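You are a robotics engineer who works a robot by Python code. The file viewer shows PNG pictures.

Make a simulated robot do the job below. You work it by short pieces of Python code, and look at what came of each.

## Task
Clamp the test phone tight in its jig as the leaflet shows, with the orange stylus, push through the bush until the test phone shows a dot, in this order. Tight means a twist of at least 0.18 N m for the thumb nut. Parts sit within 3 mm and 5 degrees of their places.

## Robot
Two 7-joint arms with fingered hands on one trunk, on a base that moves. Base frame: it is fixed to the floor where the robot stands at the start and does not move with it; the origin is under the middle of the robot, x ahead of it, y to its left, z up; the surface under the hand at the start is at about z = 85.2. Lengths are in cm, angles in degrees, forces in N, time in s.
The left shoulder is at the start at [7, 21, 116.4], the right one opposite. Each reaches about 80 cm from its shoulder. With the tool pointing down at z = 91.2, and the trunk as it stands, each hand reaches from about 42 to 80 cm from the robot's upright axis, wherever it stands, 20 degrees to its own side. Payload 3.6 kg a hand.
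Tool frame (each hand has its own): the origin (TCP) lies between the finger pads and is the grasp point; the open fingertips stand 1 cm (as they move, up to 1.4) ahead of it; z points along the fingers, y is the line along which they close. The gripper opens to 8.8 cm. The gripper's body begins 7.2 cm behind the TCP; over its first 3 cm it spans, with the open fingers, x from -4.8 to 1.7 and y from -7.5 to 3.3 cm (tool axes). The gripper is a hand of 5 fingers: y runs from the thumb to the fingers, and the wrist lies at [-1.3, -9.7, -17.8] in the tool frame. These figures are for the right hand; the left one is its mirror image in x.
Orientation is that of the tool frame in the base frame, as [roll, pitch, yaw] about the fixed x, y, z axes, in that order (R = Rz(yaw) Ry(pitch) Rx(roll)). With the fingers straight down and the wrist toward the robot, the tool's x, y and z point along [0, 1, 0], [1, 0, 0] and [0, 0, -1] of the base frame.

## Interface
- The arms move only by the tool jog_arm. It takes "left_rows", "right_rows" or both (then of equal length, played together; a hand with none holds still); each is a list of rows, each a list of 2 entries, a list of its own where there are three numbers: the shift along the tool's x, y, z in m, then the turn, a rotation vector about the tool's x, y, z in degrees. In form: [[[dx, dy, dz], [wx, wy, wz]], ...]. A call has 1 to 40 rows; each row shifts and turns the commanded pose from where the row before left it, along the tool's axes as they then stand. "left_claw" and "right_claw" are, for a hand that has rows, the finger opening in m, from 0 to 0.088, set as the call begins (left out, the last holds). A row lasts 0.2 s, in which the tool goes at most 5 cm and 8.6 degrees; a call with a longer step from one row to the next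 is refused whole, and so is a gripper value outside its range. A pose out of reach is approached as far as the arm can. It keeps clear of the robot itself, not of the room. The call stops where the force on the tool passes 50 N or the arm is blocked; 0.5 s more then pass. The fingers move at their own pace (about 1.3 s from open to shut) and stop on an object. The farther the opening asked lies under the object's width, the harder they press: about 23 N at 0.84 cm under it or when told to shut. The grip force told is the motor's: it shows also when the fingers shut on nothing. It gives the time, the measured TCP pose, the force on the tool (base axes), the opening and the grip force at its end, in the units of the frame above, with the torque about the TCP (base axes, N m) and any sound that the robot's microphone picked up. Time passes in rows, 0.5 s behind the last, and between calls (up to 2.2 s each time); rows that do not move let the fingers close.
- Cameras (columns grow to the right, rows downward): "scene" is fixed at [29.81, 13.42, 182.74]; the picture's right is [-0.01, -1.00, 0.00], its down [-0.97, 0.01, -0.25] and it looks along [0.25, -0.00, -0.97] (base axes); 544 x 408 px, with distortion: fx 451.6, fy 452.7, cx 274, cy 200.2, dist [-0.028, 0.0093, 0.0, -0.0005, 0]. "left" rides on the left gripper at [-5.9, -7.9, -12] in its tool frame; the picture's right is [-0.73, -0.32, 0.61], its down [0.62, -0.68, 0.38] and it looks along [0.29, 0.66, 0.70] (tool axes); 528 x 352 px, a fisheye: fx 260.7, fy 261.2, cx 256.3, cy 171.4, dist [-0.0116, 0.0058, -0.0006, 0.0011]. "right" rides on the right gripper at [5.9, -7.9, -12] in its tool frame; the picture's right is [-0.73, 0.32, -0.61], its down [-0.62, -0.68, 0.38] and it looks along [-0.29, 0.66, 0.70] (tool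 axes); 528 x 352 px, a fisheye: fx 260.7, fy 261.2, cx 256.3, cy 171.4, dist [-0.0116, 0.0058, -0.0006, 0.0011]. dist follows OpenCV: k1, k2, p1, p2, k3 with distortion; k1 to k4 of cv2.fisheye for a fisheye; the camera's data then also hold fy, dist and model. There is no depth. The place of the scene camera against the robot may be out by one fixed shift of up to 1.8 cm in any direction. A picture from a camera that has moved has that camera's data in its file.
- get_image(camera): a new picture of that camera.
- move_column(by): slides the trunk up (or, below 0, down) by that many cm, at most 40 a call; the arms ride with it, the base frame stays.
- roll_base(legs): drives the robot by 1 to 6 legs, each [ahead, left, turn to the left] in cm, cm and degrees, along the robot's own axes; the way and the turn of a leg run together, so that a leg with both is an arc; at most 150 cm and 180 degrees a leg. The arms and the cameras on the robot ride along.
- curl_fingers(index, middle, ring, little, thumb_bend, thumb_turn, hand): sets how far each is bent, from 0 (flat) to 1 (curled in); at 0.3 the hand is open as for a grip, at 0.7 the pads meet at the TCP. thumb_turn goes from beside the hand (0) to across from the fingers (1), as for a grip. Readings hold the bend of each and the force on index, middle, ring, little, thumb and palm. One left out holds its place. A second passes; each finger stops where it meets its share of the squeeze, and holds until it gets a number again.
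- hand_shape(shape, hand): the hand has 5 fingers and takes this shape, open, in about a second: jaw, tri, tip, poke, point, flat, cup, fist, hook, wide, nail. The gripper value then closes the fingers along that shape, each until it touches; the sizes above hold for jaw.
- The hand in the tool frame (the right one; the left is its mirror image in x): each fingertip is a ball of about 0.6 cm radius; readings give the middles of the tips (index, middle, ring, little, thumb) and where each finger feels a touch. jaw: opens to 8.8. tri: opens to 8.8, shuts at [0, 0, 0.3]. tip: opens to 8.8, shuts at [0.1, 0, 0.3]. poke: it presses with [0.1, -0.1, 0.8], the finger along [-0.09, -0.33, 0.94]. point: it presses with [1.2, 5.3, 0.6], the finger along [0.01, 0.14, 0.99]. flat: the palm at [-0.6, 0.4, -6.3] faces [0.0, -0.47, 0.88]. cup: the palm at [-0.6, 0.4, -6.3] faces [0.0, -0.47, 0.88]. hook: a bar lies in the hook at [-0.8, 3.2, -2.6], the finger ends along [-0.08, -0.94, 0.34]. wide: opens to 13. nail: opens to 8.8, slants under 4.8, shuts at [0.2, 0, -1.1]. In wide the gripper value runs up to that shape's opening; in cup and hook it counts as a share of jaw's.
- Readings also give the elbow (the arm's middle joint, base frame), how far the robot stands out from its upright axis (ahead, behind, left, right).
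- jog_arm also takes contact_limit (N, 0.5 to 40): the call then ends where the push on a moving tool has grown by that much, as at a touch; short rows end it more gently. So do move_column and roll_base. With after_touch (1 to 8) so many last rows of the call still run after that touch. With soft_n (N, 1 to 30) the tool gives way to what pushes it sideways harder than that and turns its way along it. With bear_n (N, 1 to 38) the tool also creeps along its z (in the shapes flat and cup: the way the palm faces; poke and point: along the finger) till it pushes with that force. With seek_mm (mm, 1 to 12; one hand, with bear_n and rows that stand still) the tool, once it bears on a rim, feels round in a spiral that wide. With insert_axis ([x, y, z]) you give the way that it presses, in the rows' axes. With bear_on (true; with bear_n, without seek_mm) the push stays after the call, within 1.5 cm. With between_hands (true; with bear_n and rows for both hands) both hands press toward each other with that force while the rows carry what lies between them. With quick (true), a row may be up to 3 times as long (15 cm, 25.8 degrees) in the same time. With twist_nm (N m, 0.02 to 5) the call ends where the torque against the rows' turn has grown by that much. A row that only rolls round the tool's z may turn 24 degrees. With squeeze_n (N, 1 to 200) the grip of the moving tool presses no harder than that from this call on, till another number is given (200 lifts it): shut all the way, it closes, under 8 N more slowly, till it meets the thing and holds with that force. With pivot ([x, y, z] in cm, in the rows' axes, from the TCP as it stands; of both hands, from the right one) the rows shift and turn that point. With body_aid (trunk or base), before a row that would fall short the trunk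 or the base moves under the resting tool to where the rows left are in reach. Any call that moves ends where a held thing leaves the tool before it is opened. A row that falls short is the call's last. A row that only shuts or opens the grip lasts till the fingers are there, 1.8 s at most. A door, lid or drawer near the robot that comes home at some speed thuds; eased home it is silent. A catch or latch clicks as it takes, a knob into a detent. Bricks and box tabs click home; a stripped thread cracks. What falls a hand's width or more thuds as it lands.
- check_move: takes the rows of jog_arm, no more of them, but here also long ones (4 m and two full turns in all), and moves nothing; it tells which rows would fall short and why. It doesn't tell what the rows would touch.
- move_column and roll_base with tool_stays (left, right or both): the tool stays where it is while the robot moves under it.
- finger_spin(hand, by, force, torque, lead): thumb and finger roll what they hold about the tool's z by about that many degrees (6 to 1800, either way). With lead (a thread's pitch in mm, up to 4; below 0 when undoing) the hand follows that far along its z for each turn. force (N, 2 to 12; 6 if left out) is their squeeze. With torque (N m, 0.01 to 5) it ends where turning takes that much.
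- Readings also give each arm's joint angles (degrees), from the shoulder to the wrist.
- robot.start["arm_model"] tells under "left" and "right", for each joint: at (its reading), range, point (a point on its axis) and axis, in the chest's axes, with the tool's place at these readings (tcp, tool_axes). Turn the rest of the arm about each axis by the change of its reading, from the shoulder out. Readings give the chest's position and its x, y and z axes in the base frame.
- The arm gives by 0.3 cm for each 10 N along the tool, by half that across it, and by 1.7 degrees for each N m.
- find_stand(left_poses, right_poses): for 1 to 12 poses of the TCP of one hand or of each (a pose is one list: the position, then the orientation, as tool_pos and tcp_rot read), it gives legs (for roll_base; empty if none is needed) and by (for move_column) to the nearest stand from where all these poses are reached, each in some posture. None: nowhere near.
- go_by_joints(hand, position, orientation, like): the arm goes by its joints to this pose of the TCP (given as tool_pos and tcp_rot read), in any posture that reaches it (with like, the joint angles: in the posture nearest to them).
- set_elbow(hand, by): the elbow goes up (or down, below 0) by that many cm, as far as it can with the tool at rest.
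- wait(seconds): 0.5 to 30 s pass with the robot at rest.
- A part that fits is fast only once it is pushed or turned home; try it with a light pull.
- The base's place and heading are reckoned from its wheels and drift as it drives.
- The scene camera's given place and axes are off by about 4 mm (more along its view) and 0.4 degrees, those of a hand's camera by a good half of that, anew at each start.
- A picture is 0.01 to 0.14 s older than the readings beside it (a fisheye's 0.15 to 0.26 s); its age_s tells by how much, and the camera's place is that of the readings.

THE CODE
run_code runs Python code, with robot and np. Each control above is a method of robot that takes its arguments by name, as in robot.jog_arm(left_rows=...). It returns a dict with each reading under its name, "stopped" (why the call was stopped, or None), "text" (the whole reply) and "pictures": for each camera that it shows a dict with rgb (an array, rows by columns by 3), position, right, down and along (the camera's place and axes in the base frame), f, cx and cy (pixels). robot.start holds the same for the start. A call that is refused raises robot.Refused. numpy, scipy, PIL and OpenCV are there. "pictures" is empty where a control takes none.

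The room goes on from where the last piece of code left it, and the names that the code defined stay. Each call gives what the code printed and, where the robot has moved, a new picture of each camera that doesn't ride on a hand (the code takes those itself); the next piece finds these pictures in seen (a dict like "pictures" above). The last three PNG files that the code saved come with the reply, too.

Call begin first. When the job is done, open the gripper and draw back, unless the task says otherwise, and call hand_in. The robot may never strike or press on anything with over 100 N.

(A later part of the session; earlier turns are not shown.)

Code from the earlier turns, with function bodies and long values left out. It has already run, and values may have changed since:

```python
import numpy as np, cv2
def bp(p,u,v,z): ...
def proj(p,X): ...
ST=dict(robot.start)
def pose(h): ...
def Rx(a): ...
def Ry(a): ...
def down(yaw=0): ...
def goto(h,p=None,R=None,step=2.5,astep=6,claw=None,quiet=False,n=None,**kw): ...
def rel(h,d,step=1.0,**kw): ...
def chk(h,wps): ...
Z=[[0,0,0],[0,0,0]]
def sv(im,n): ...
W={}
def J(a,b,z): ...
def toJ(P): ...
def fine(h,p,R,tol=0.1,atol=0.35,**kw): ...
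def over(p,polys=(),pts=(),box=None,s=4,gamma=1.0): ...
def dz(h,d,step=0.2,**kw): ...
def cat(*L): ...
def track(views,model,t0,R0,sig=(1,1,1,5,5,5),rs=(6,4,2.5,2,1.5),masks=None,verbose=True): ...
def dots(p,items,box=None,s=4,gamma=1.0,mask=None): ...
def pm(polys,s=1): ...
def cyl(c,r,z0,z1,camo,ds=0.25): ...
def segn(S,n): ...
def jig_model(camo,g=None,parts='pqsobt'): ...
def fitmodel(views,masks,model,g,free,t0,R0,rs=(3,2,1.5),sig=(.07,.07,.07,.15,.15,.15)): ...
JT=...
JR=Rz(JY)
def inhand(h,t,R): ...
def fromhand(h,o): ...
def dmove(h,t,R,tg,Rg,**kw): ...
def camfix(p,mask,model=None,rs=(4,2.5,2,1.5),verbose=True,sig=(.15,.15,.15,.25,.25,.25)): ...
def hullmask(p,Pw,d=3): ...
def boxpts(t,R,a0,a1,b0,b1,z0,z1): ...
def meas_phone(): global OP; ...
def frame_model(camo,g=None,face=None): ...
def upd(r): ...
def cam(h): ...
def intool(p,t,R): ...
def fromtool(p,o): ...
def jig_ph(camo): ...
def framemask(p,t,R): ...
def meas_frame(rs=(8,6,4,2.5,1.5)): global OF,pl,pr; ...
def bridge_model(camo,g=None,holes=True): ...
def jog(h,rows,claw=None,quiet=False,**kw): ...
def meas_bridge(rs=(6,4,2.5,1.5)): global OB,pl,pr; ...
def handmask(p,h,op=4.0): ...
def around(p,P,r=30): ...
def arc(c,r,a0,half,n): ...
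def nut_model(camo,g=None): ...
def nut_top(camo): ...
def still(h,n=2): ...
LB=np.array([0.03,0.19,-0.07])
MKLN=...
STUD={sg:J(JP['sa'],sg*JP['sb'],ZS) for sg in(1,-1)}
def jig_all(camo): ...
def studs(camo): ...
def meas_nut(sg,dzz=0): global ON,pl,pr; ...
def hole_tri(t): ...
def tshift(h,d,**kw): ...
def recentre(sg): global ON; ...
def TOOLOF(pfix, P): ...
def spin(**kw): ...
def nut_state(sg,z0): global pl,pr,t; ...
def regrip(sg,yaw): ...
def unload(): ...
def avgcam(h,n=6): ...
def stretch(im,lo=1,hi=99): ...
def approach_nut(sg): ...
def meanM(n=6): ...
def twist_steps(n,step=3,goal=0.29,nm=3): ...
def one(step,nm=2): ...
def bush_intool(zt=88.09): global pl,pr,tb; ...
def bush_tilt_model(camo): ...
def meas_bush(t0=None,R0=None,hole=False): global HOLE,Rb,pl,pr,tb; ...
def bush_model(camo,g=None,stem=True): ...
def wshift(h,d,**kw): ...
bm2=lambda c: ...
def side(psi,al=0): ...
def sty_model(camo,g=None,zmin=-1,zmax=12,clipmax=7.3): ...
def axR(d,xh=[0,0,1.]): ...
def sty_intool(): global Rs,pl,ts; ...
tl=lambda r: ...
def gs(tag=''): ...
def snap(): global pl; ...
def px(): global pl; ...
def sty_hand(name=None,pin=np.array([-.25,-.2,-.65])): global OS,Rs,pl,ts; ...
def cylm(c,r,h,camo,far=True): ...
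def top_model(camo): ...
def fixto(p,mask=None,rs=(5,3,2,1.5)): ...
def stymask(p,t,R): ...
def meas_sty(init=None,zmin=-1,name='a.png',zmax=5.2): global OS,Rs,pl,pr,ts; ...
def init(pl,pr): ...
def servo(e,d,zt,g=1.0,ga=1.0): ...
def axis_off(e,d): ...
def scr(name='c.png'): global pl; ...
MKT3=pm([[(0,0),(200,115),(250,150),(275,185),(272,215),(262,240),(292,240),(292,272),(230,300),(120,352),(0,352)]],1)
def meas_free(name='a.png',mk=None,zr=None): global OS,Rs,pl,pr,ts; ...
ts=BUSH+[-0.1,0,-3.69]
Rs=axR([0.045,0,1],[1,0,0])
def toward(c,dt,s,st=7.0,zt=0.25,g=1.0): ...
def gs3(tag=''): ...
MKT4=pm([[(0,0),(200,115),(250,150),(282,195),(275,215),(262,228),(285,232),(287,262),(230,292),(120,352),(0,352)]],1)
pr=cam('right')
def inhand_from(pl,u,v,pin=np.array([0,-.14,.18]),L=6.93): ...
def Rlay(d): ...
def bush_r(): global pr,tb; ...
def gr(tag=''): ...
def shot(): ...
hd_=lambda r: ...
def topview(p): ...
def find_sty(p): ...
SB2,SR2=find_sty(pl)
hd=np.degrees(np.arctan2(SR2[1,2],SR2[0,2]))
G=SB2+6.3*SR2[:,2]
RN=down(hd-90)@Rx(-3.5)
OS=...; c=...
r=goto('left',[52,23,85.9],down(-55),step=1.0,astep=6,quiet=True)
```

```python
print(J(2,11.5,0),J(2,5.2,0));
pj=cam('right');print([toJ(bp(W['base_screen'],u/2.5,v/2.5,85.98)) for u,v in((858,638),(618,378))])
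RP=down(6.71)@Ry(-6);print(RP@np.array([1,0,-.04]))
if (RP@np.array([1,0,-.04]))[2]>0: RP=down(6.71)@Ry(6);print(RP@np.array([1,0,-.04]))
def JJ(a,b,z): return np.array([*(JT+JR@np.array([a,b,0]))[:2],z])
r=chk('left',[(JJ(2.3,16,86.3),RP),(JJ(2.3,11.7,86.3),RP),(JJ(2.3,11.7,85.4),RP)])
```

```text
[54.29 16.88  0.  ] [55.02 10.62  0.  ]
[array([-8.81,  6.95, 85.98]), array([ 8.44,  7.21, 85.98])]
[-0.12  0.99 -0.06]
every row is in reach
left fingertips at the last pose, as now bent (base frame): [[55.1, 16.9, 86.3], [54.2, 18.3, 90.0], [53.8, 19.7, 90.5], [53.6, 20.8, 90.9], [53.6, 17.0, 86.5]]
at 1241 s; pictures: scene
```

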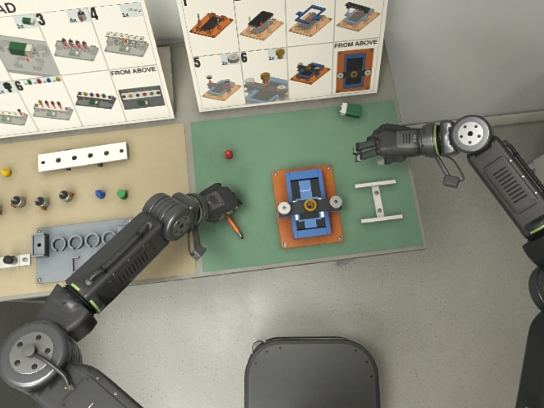

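```python
goto('left',JJ(2.3,16.5,86.3),RP,step=1.0,astep=6,quiet=True);gs()
r=goto('left',JJ(2.3,12.0,86.3),RP,step=.5,quiet=True,contact_limit=3);gs()
still('left');sty_hand();print('ball in jig',toJ(ts))
r=dz('left',-(ts[2]-86.55),0.12,contact_limit=1.5);gs()
r=jog('left',[Z]*3,claw=0.013,quiet=True);r=jog('left',[Z]*3,claw=0.024,quiet=True);gs();print(hd_(r))
r=dz('left',2.5,0.3,quiet=True);still('left')
pl=cam('left');sv(over(pl,box=(160,60,440,340),s=5,gamma=.7),'a.png')
```

```text
open 0.2 gf 4.6 ff [3.4, 0.1, 0.1, 0.0, 4.0, 0.0] tips [-0.35  0.44 -1.11] [-0.15 -0.96 -1.22] dist 1.42
 open 0.16 gf 5.4 ff [4.0, 0.0, 0.0, 0.0, 4.5, 0.0] tips [-0.35  0.44 -1.11] [-0.27 -1.   -1.17] dist 1.44
ball [55.09 11.02 87.25] in tool [-6.52 -0.18 -0.16] dir [ 1.    0.01 -0.03] s 6.27 axis at pinch [-0.25 -0.09 -0.34] px [352.94 152.36] [278.01 209.4 ]
ball in jig [ 2.12  5.59 87.25]
left pos [54.37, 17.48, 85.63] rot [179.9, 5.7, 96.8] F [0.3, 0.0, 0.0] M [0.0, -0.01, 0.0] open 0.16 gf 5.2 ff [3.9, 0.0, 0.1, 0.0, 4.5, 0.1] j [77.2, 50.2, -97.6, 109.9, 38.7, -62.0, 84.4]
   > left joints allow a turn about the tool's z of: [40.0, -110.0]
 open 0.16 gf 5.2 ff [3.9, 0.0, 0.1, 0.0, 4.5, 0.1] tips [-0.35  0.44 -1.11] [-0.27 -1.   -1.17] dist 1.44
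 open 2.41 gf 0.2 ff [0.0, 0.0, 0.1, 0.1, 0.0, 0.0] tips [-0.14  1.82 -1.05] [-0.12 -1.93 -1.23] dist 3.75
[]
at 1254 s; pictures: scene, a.png
```

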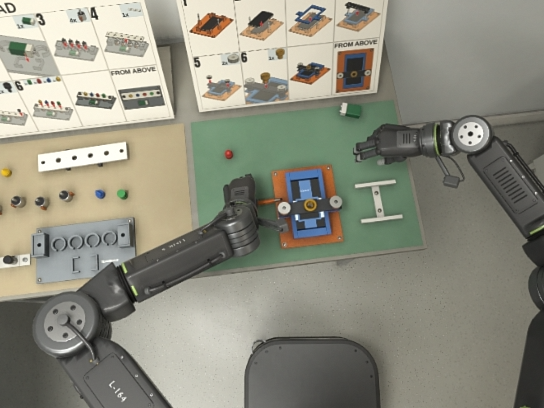

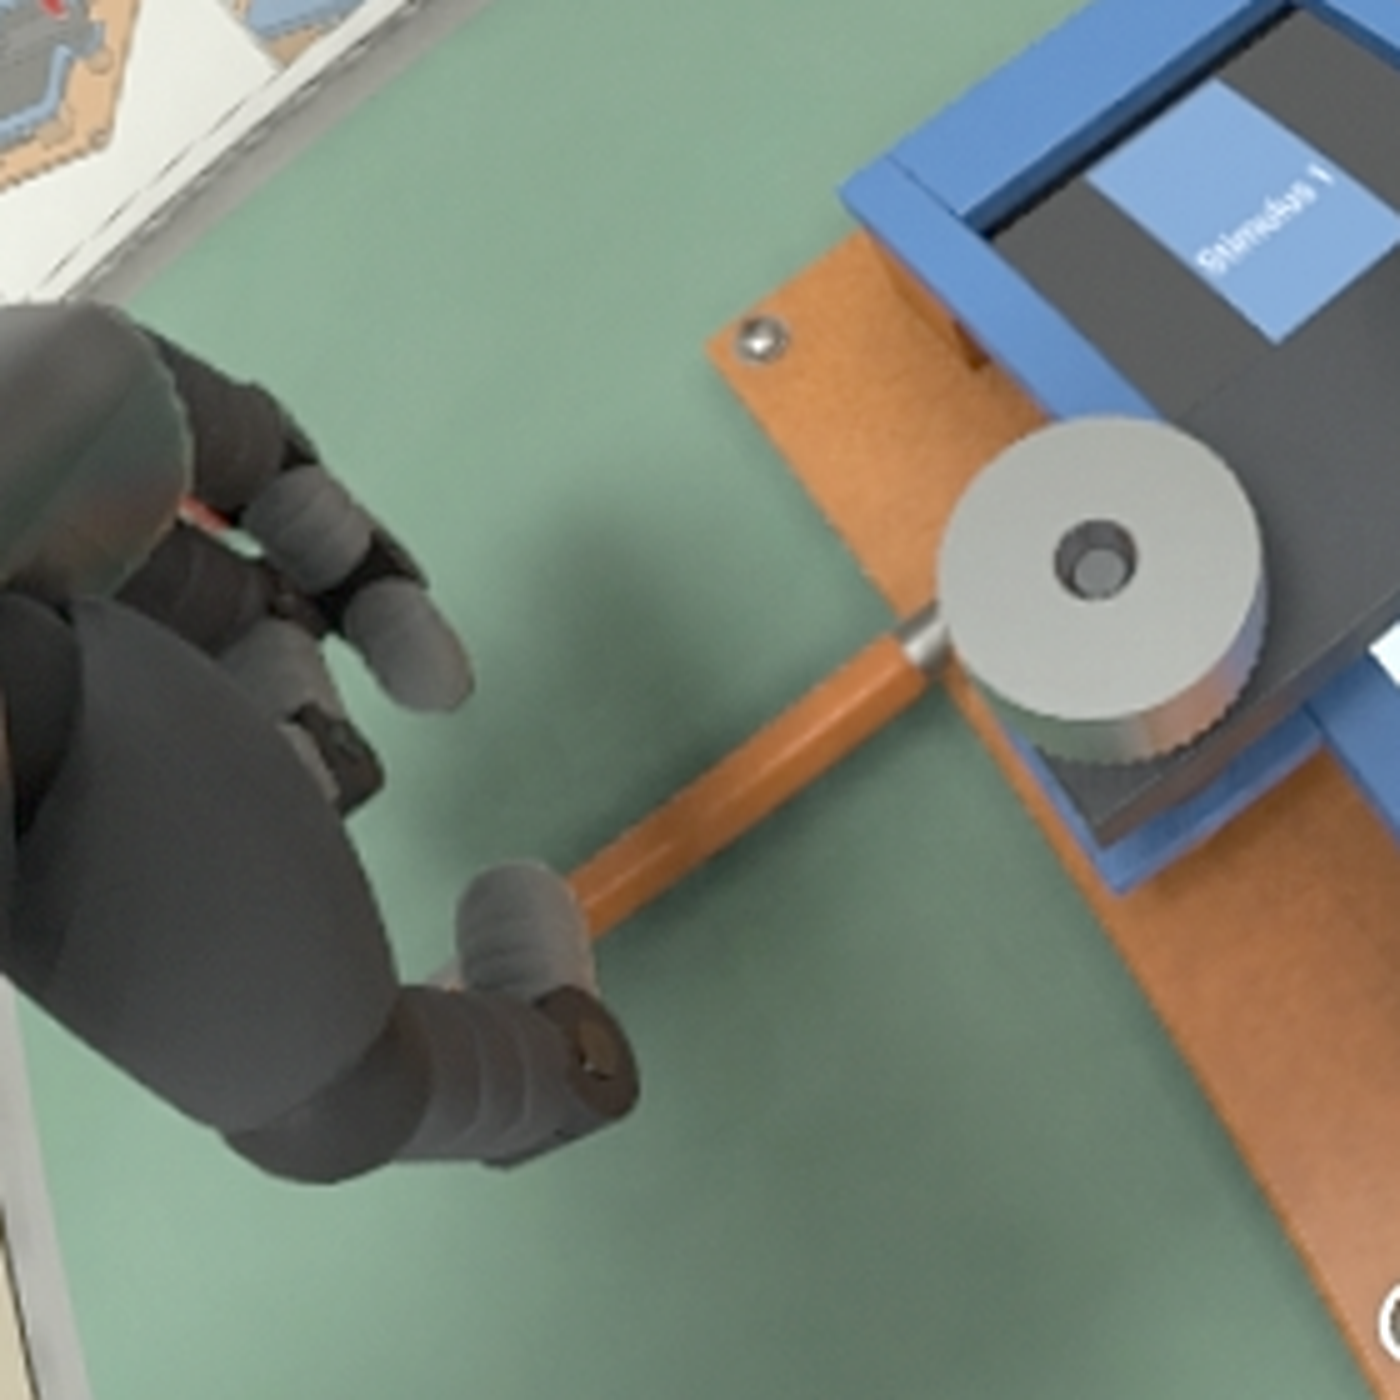

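```python
dz('left',3.5,0.7,quiet=True)
r=upd(robot.hand_shape(shape='tri',hand='left'))
jog('left',[Z]*6,claw=0.02,quiet=True)
SB3=JJ(2.12,5.6,86.52);sl=np.radians(4.4);SD3=JR@np.array([0,np.cos(sl),-np.sin(sl)]);SR3=axR(SD3)
RT=down(6.71)@Ry(-4.4);print(RT[:,0],SD3)
G=SB3+6.5*SD3
fine('left',G-RT@np.array([0,-.1,2.3]),RT,step=.6,contact_limit=2.5);still('left')
def prop_intool(free=False):
    global pl,pr,ts,Rs,SB3,SR3
    o=cam('left');pr=cam('right');pl=o
    mk=MKT3|hullmask(o,boxpts(STUD[1]+[0,0,.35],JR,-1.35,1.35,-1.35,1.5,-2,0),3)
    ts,Rs=track([o],lambda c:sty_model(c,zmin=1.2,zmax=7),SB3,SR3,sig=(.3,.3,.02,.02,.02,3 if free else 1),masks=[mk],rs=(4,3,2,1.5),verbose=False)
    a,A=intool(o,ts,Rs);a=a-LB;d=A[:,2];s=-a[0]/d[0];c=a+s*d
    print('ball',toJ(ts),'dir in tool',d,'s %.2f'%s,'axis at pinch',c)
    sv(np.hstack([dots(o,[(sty_model,ts,Rs)],box=(220,110,400,290),s=4.5,gamma=.7),dots(pr,[(sty_model,ts,Rs)],box=around(pr,G,45),s=9,gamma=.7)]),'a.png')
    return c,d,s
c,d,s=prop_intool(True)
```

```text
[-0.12  0.99 -0.08] [-0.12  0.99 -0.08]
left pos [54.32, 17.86, 87.98] rot [179.9, 4.4, 96.7] F [-0.4, 0.9, 0.5] M [0.02, 0.03, 0.03] open 1.92 gf 0.0 ff [0.0, 0.1, 0.0, 0.1, 0.0, 0.0] j [79.6, 50.9, -96.4, 111.4, 41.7, -65.3, 82.0]
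   > left joints allow a turn about the tool's z of: [50.0, -100.0]
ball [ 2.08  5.71 86.52] dir in tool [ 1.   -0.02  0.  ] s 6.59 axis at pinch [ 0.   -0.31  2.46]
at 1263 s; pictures: scene, a.png
```

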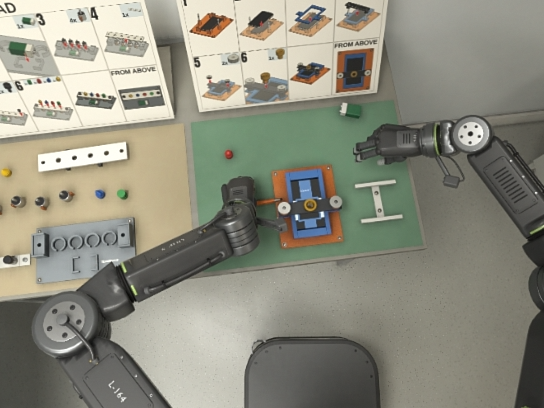

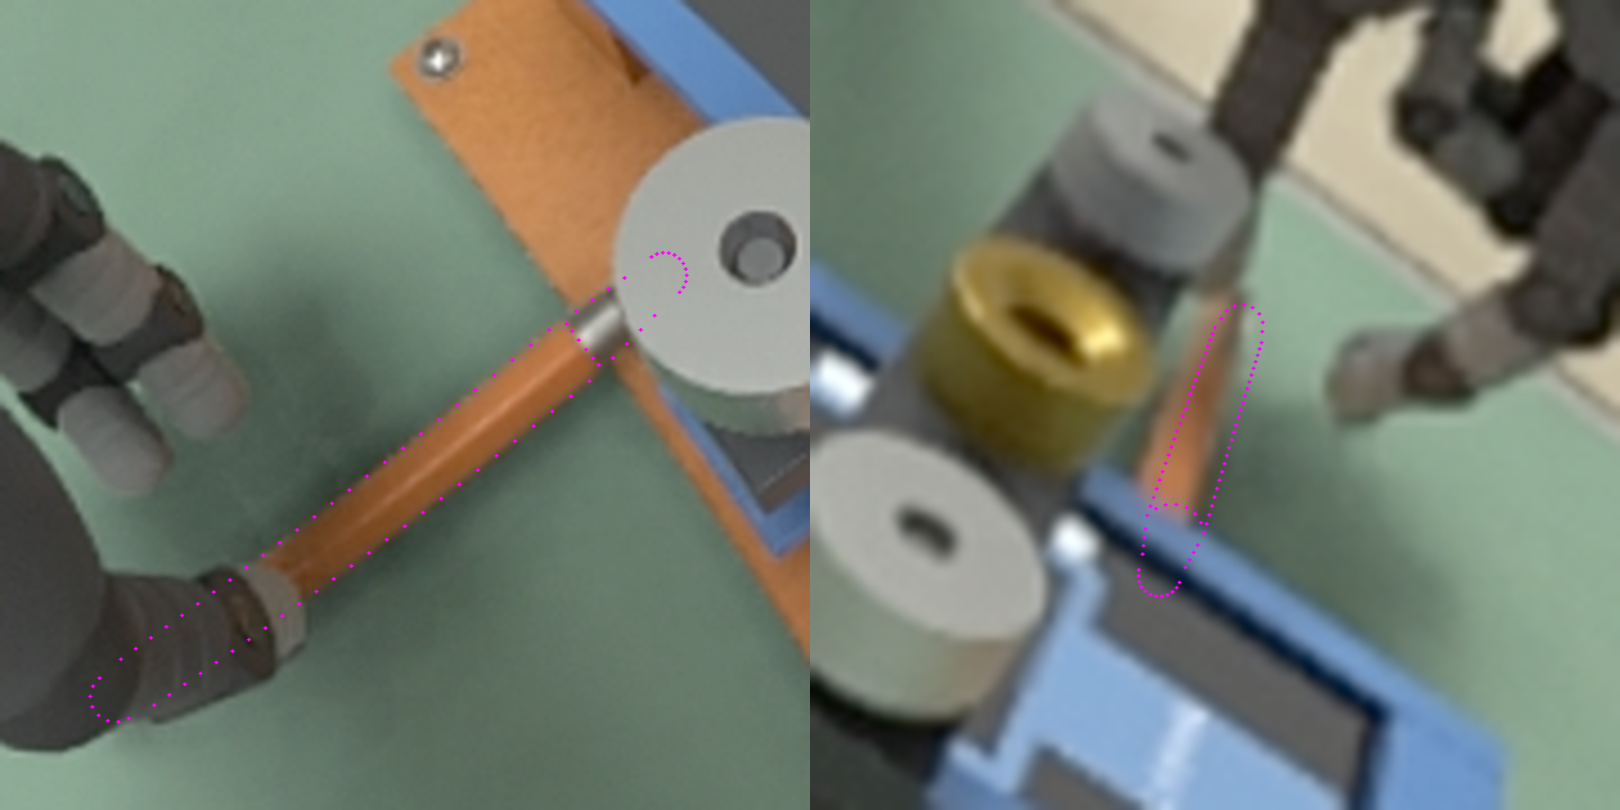

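```python
SB3,SR3=ts.copy(),Rs.copy()
jog('left',[[[0,-.0017,.002],[0,0,-.5]]]*2,quiet=True)
r=jog('left',[[[0,0,.003],[0,0,0]]]*4,quiet=True,contact_limit=2);still('left')
c,d,s=prop_intool()
if abs(c[1]+.05)>.12: tshift('left',[0,(c[1]+.05)*.8,0],quiet=True)
r=dz('left',-1.0,0.08,contact_limit=1.8);gs3();print(tl(r));still('left')
c,d,s=prop_intool()
```

```text
ball [ 2.1   5.66 86.52] dir in tool [1. 0. 0.] s 6.68 axis at pinch [ 0.   -0.05  0.95]
left pos [53.86, 17.75, 86.13] rot [180.0, 4.2, 98.0] F [0.5, 0.4, -0.3] M [0.01, 0.0, -0.01] open 1.92 gf 0.1 ff [0.1, 0.3, 0.0, 0.0, 0.0, 0.0] j [77.0, 50.2, -96.7, 110.8, 38.6, -65.1, 84.5] STOPPED: stopped in row 8 (left hand): the force on the tool changed by as much as was asked; the commanded pose now lies on the row's line, as far along as the tool got
   > left joints allow a turn about the tool's z of: [50.0, -100.0]
   > stopped in row 8 (left hand): the force on the tool changed by as much as was asked; the commanded pose now lies on the row's line, as far along as the tool got
 open 1.92 gf 0.1 ff [0.1, 0.3, 0.0, 0.0, 0.0, 0.0] tips [-0.73  1.44  0.35] [0.69 1.64 0.36] [ 0.05 -1.57  0.33] F [0.5, 0.4, -0.3]
[]
ball [ 2.01  5.73 86.52] dir in tool [1. 0. 0.] s 6.70 axis at pinch [0.   0.02 0.49]
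at 1268 s; pictures: scene, a.png
```

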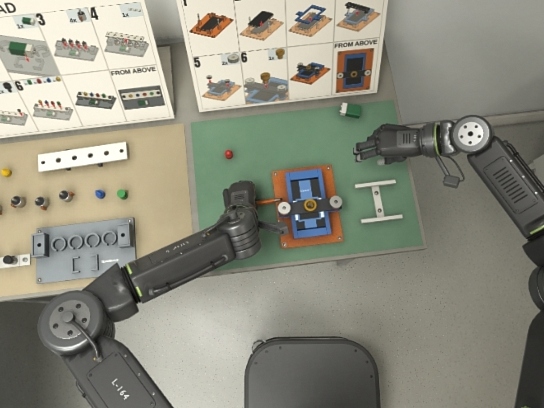

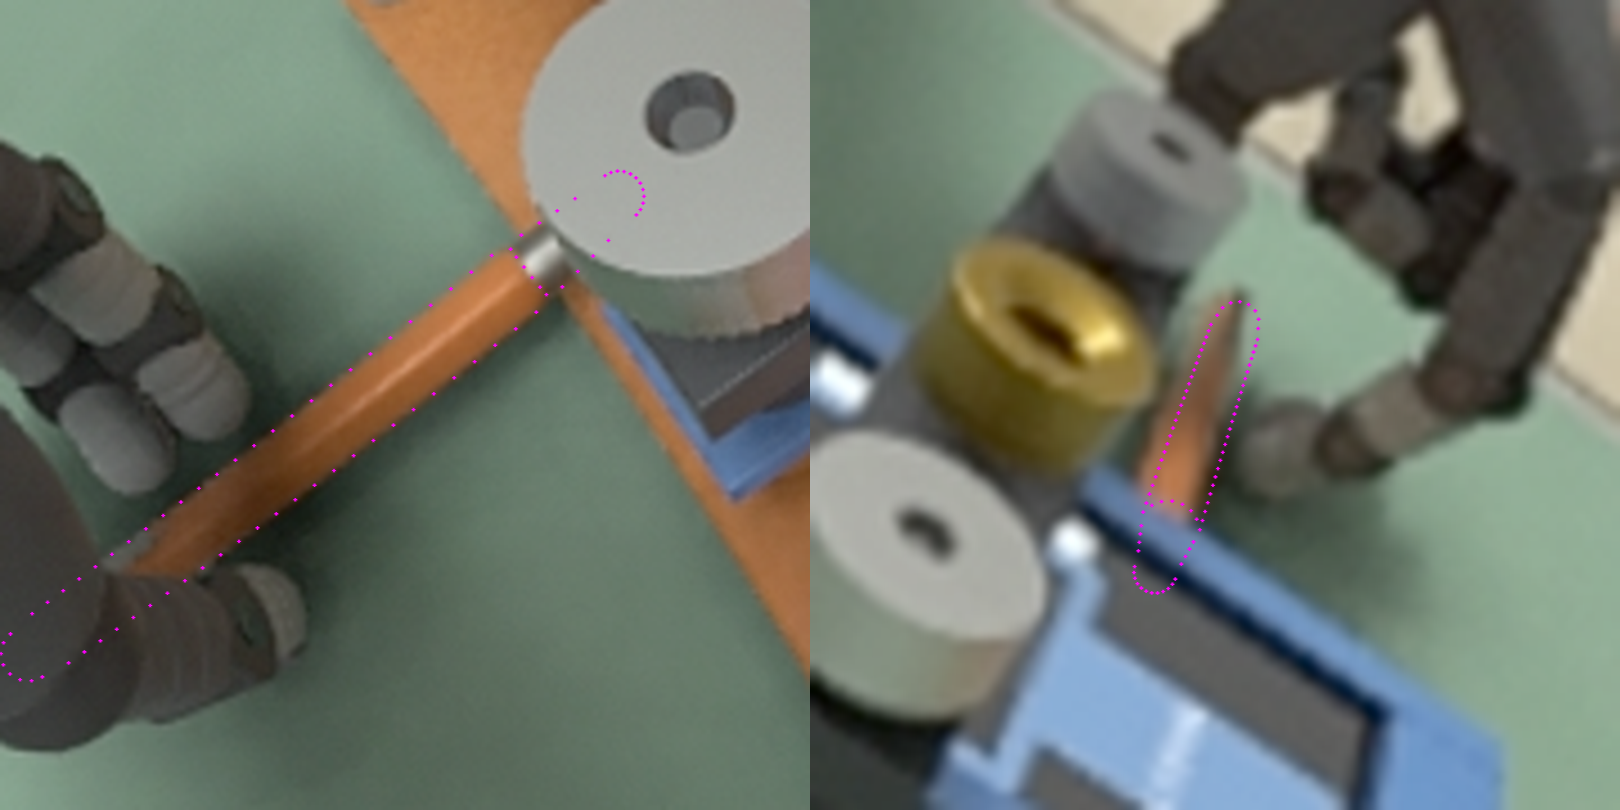

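```python
r=jog('left',[Z]*7,claw=0.0,squeeze_n=5,quiet=True);gs3();print(tl(r))
r=dz('left',0.5,0.15,quiet=True);gs3();print(tl(r))
r=rel('left',JR@np.array([0,3.0,0.2]),step=.4,quiet=True);still('left');gs3()
def tri_hand(name='a.png'):
    global pl,pr,ts,Rs,OS
    pl=cam('left');pr=cam('right');t0,R0=fromtool(pl,OS)
    t1,R1=track([pl],lambda c:sty_model(c,zmax=5.8),t0,R0,sig=(.15,.15,.15,3,3,3),masks=[MKT4],rs=(5,3,2,1.5),verbose=False)
    OS=intool(pl,t1,R1);ts,Rs=t1,R1;a=OS[0]-LB;d=OS[1][:,2];s=-a[0]/d[0]
    print('in tool',a,'dir',d,'s %.2f'%s,'axis at pinch',a+s*d,'px',proj(pl,t1),proj(pl,t1+R1[:,2]*5.5))
    sv(np.hstack([dots(pl,[(sty_model,ts,Rs)],box=(220,90,400,270),s=4.5,gamma=.7),dots(pr,[(sty_model,ts,Rs)],box=around(pr,ts+4*Rs[:,2],45),s=9,gamma=.7)]),name)
OS=(np.array([-6.7,-.14,.3])+LB,axR([1,0,0]));tri_hand()
r=upd(robot.wait(seconds=5));gs3();print(tl(r));tri_hand('b.png')
```

```text
open 0.51 gf 5.2 ff [2.1, 2.7, 0.0, 0.0, 5.4, 0.0] tips [-0.7   1.03  0.32] [0.71 0.97 0.3 ] [ 0.   -0.93  0.31] F [-1.1, 0.4, 1.0]
['left_touch: [[-0.72, 0.64, 0.4], [0.69, 0.53, 0.41], -, -, [0.04, -0.38, 0.44]]']
 open 0.5 gf 5.6 ff [1.8, 2.4, 0.0, 0.1, 4.0, 0.1] tips [-0.7   1.03  0.32] [0.71 0.97 0.3 ] [-0.09 -0.73  0.27] F [-0.1, 0.2, -0.1]
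['left_touch: [[-0.66, 0.58, 0.53], [0.75, 0.62, 0.41], -, -, [-0.06, -0.41, 0.52]]']
left pos [53.75, 20.47, 86.98] rot [180.0, 4.3, 98.0] F [-0.5, -0.4, 0.6] M [0.03, 0.0, -0.01] open 0.0 gf 5.2 ff [0.2, 0.1, 0.0, 0.0, 0.0, 0.0] j [77.2, 55.0, -95.9, 112.1, 40.1, -63.0, 81.1] STOPPED: stopped in row 8 (left hand): the held thing left the tool; the commanded pose is now the measured one
   > left joints allow a turn about the tool's z of: [40.0, -110.0]
   > stopped in row 8 (left hand): the held thing left the tool; the commanded pose is now the measured one
 open 0.0 gf 5.1 ff [0.0, 0.0, 0.1, 0.0, 0.0, 0.0] tips [-0.62  0.59  0.29] [0.66 0.4  0.26] [-0.05 -0.19  0.22] F [0.5, 0.3, 1.5]
in tool [-6.52 -0.19  0.35] dir [ 1.    0.02 -0.01] s 6.52 axis at pinch [ 0.   -0.03  0.26] px [355.93 156.56] [279.27 214.42]
 open 0.0 gf 4.9 ff [0.0, 0.1, 0.0, 0.1, 0.1, 0.1] tips [-0.62  0.59  0.29] [0.66 0.4  0.26] [-0.05 -0.19  0.22] F [-0.3, -0.6, 0.9]
[]
in tool [-6.52 -0.19  0.36] dir [ 1.    0.03 -0.01] s 6.52 axis at pinch [ 0.   -0.02  0.27] px [356.   156.66] [279.26 214.3 ]
at 1279 s; pictures: scene, a.png, b.png
```

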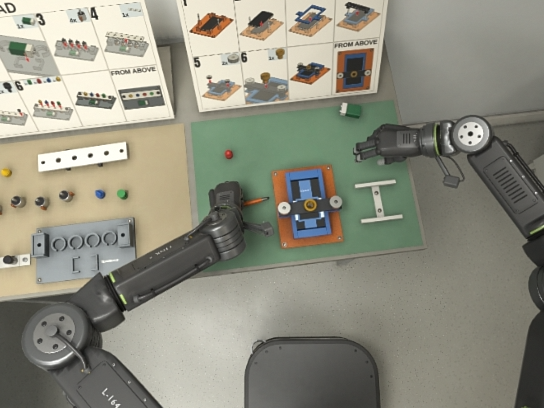

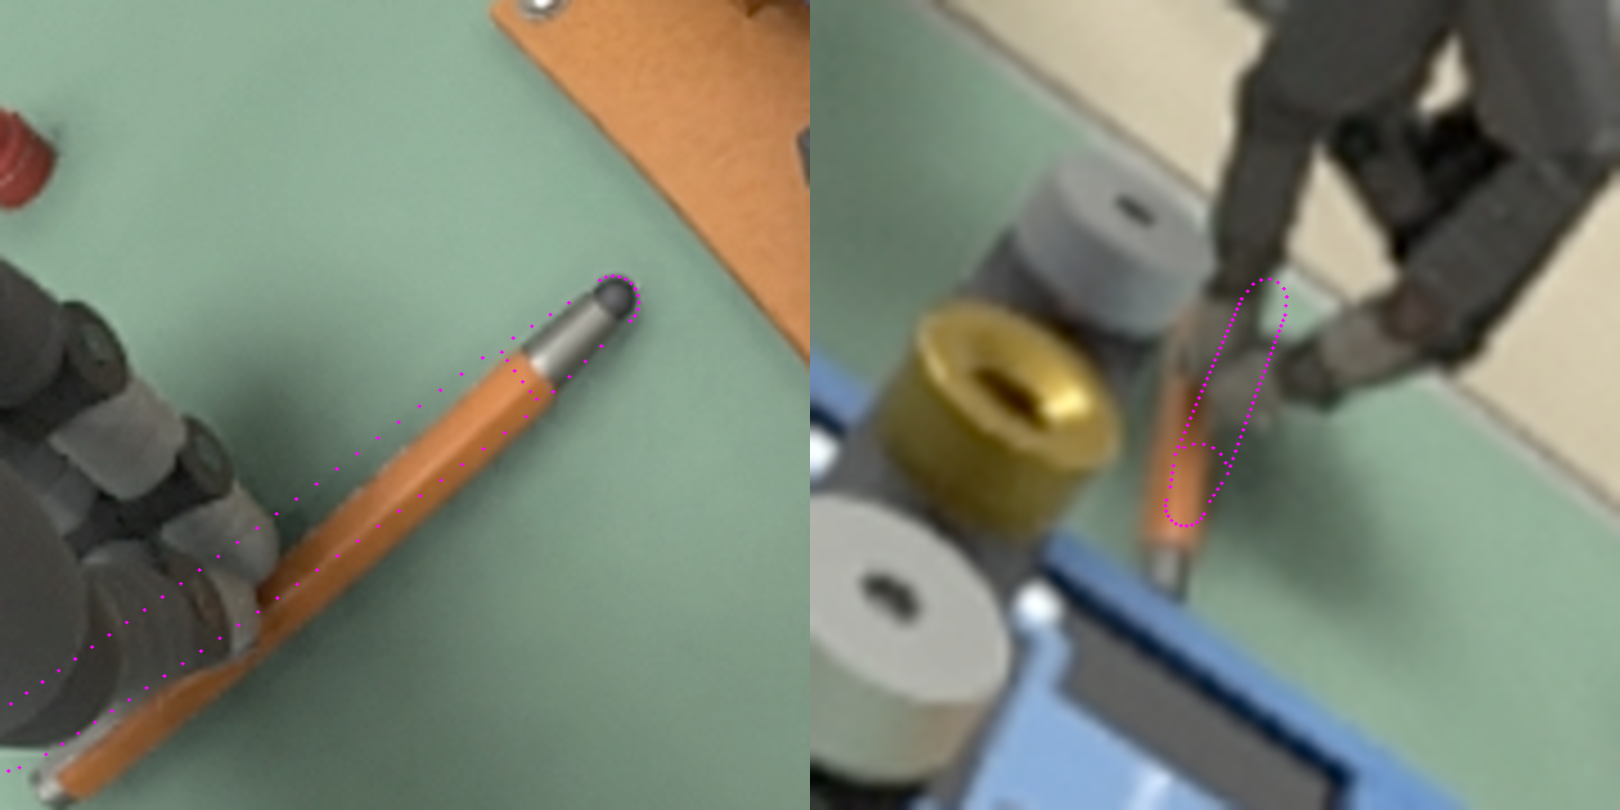

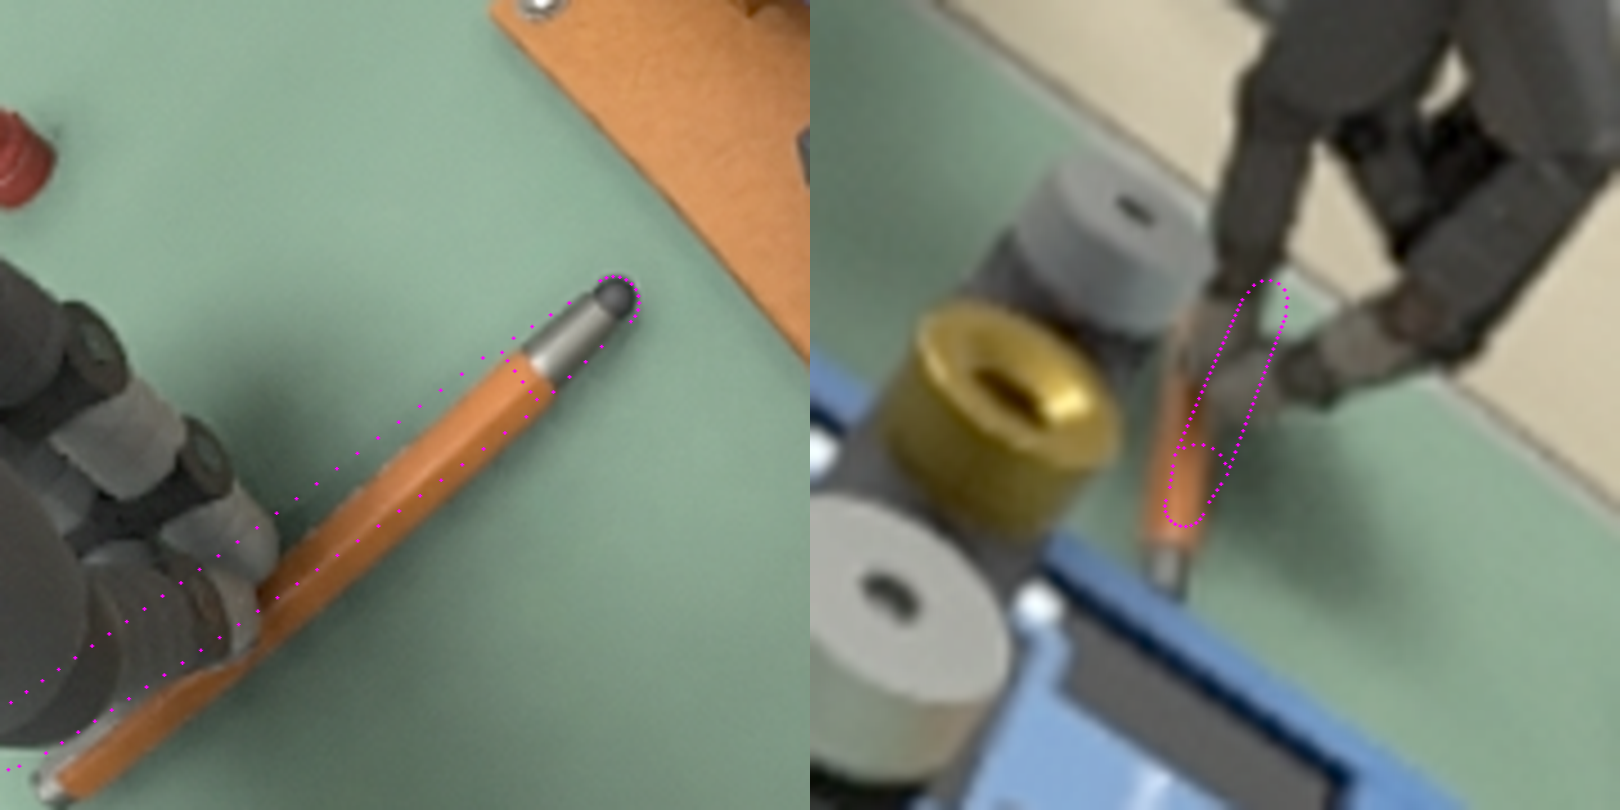

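```python
dz('left',5.5,0.8,quiet=True)
r=upd(robot.hand_shape(shape='nail',hand='left'))
jog('left',[Z]*6,claw=0.019,quiet=True)
fine('left',np.array([53.8,20.3,88.0]),down(8),step=.8,contact_limit=3);still('left')
pl=cam('left')
def find_sty2(p,ctr,hint,rad=5):
    im=p['rgb'].astype(int);m=(im[...,0]>im[...,2]+60)&(im[...,0]>im[...,1]+30)&~MKLN
    m[:100]=False;m[:,:250]=False;v,u=np.nonzero(m);Q=np.array([bp(p,a,b,85.8) for a,b in zip(u,v)])
    Q=Q[np.linalg.norm(Q-ctr,axis=1)<rad];c=Q.mean(0);d=np.linalg.svd(Q-c)[2][0];d*=np.sign(d@hint)
    s=(Q-c)@d;t0=c+d*(np.percentile(s,1)-1.4)
    return track([p],lambda c:sty_model(c,zmax=6),t0,axR(d),sig=(.3,.3,.02,.02,.02,2),masks=[MKLN],rs=(4,3,2,1.5))
SB2,SR2=find_sty2(pl,np.array([54,19,85.8]),np.array([0,1,0]));hd=np.degrees(np.arctan2(SR2[1,2],SR2[0,2]));print(SB2,hd)
c,d=sty_intool()
```

```text
left pos [53.9, 20.31, 88.11] rot [179.9, 0.3, 98.0] F [0.0, 0.4, -0.3] M [0.03, -0.01, -0.02] open 1.97 gf 0.1 ff [0.1, 0.1, 0.0, 0.0, 0.0, 0.0] j [80.2, 53.0, -96.7, 112.7, 41.3, -68.5, 80.0]
   > left joints allow a turn about the tool's z of: [130.0, -100.0]
  fit t [55.62 14.05 85.8 ] rpy [179.98 -90.   104.92] n 52 med px 0.18 sd [0.02 0.02 0.02 0.02 0.02 0.35]
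[55.62 14.05 85.8 ] 104.90318570359621
ball [55.62 14.05 85.8 ] dir in tool [ 0.99 -0.12 -0.  ] s at pinch 6.53 axis at pinch [ 0.   -0.    2.51]
at 1288 s; pictures: scene, a.png
```

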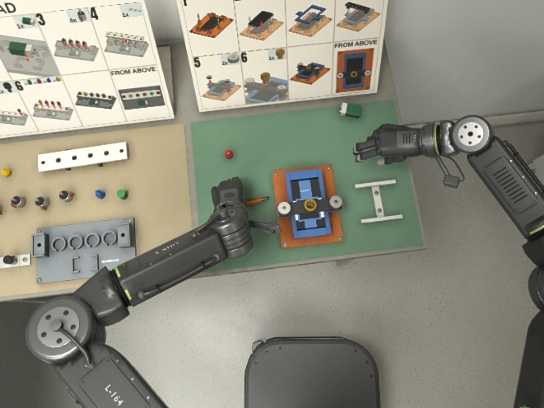

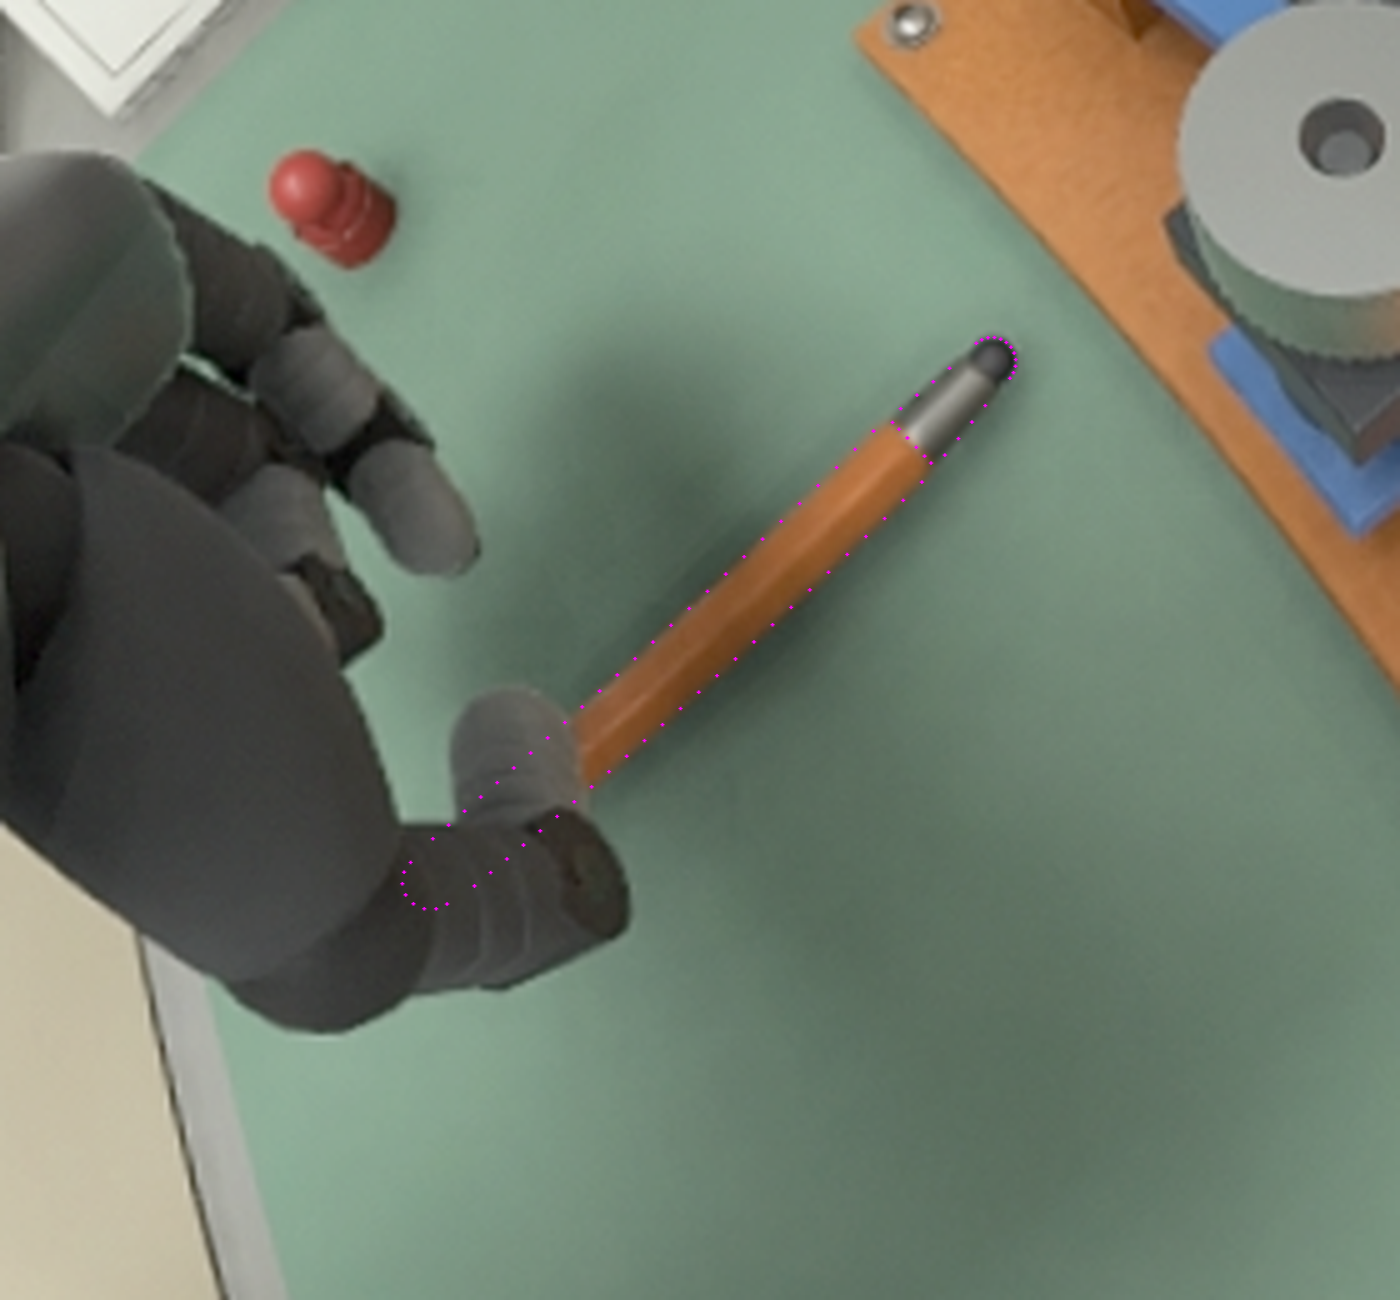

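```python
G=SB2+5.65*SR2[:,2];RN=down(hd-90)
fine('left',np.array([G[0],G[1],86.3]),RN,step=.4,contact_limit=2.5);still('left')
c,d=sty_intool()
tshift('left',[0,c[1]+0.1,0],quiet=True)
r=dz('left',-(c[2]+0.2),0.2,contact_limit=2,quiet=True);still('left');print(ST['left_finger forces'])
c,d=sty_intool()
if abs(c[1]+.1)>.15: tshift('left',[0,(c[1]+0.1)*.8,0],quiet=True)
if not r['stopped']:
    r=dz('left',-1.0,0.1,contact_limit=2);print(ST['left_fingertips'],tl(r));still('left')
    c,d=sty_intool()
    if c[2]<-0.6:
        r=jog('left',[Z]*3,bear_n=3,quiet=True);gs();print(tl(r))
        r=jog('left',[Z]*5,claw=0.0,squeeze_n=5,bear_n=3,quiet=True);gs();print(tl(r))
        r=dz('left',1.3,0.65,quiet=True);gs();print(tl(r));still('left')
        OS=(np.array([-5.65,-.2,-.4])+LB,axR([1,0,-.04]));sty_hand('b.png')
```

```text
left pos [54.13, 19.68, 86.26] rot [179.7, -0.2, 105.0] F [0.2, 0.1, 0.5] M [0.01, 0.01, 0.0] open 1.97 gf 0.0 ff [0.1, 0.0, 0.0, 0.0, 0.0, 0.0] j [77.4, 49.1, -96.4, 110.5, 38.0, -73.6, 88.0]
   > left joints allow a turn about the tool's z of: [140.0, -90.0]
ball [55.47 13.99 85.8 ] dir in tool [1. 0. 0.] s at pinch 5.85 axis at pinch [ 0.   -0.09  0.61]
[0.0, 0.0, 0.1, 0.1, 0.1, 0.0]
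ball [55.61 14.04 85.8 ] dir in tool [1. 0. 0.] s at pinch 5.86 axis at pinch [ 0.   -0.1  -0.21]
left pos [54.06, 19.6, 84.66] rot [179.7, -0.1, 105.1] F [0.2, -0.3, 1.8] M [0.02, -0.01, -0.01] open 1.91 gf 0.1 ff [1.6, 0.1, 0.0, 0.0, 0.0, 0.1] j [75.5, 48.3, -96.7, 109.2, 36.1, -72.5, 88.8] STOPPED: stopped in row 10 (left hand): the force on the tool changed by as much as was asked; the commanded pose now lies on the row's line, as far along as the tool got
   > left joints allow a turn about the tool's z of: [60.0, -90.0]
   > stopped in row 10 (left hand): the force on the tool changed by as much as was asked; the commanded pose now lies on the row's line, as far along as the tool got
[[-0.23, 1.48, -1.09], [0.76, -0.33, -4.03], [2.07, -0.62, -4.73], [3.06, -0.76, -5.23], [-0.19, -1.63, -1.16]] ['left_touch: [[-0.48, 1.15, -0.4], -, -, -, -]']
ball [55.45 14.07 85.8 ] dir in tool [1. 0. 0.] s at pinch 5.75 axis at pinch [ 0.   -0.04 -0.82]
 open 1.87 gf 0.0 ff [3.2, 0.1, 0.0, 0.0, 0.0, 0.0] tips [-0.25  1.48 -0.95] [-0.19 -1.63 -1.16] dist 3.12
['left_touch: [[-0.47, 1.21, -0.44], -, -, -, -]']
 open 0.62 gf 5.3 ff [4.6, 0.1, 0.0, 0.0, 4.3, 0.1] tips [-0.34  0.72 -1.08] [-0.2  -1.1  -1.26] dist 1.83
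['left_touch: [[-0.32, 0.39, -0.87], -, -, -, [-0.21, -0.7, -0.99]]']
 open 0.51 gf 4.8 ff [3.4, 0.0, 0.0, 0.1, 3.2, 0.1] tips [-0.34  0.72 -1.08] [-0.2  -1.1  -1.26] dist 1.83
['left_touch: [[-0.14, 0.17, -0.69], -, -, -, [-0.14, -0.63, -0.91]]']
ball [55.18 13.96 86.44] in tool [-5.76 -0.36 -0.38] dir [ 1.    0.05 -0.05] s 5.52 axis at pinch [-0.25 -0.11 -0.65] px [342.36 161.95] [264.87 215.77]
at 1302 s; pictures: scene, a.png, b.png
```

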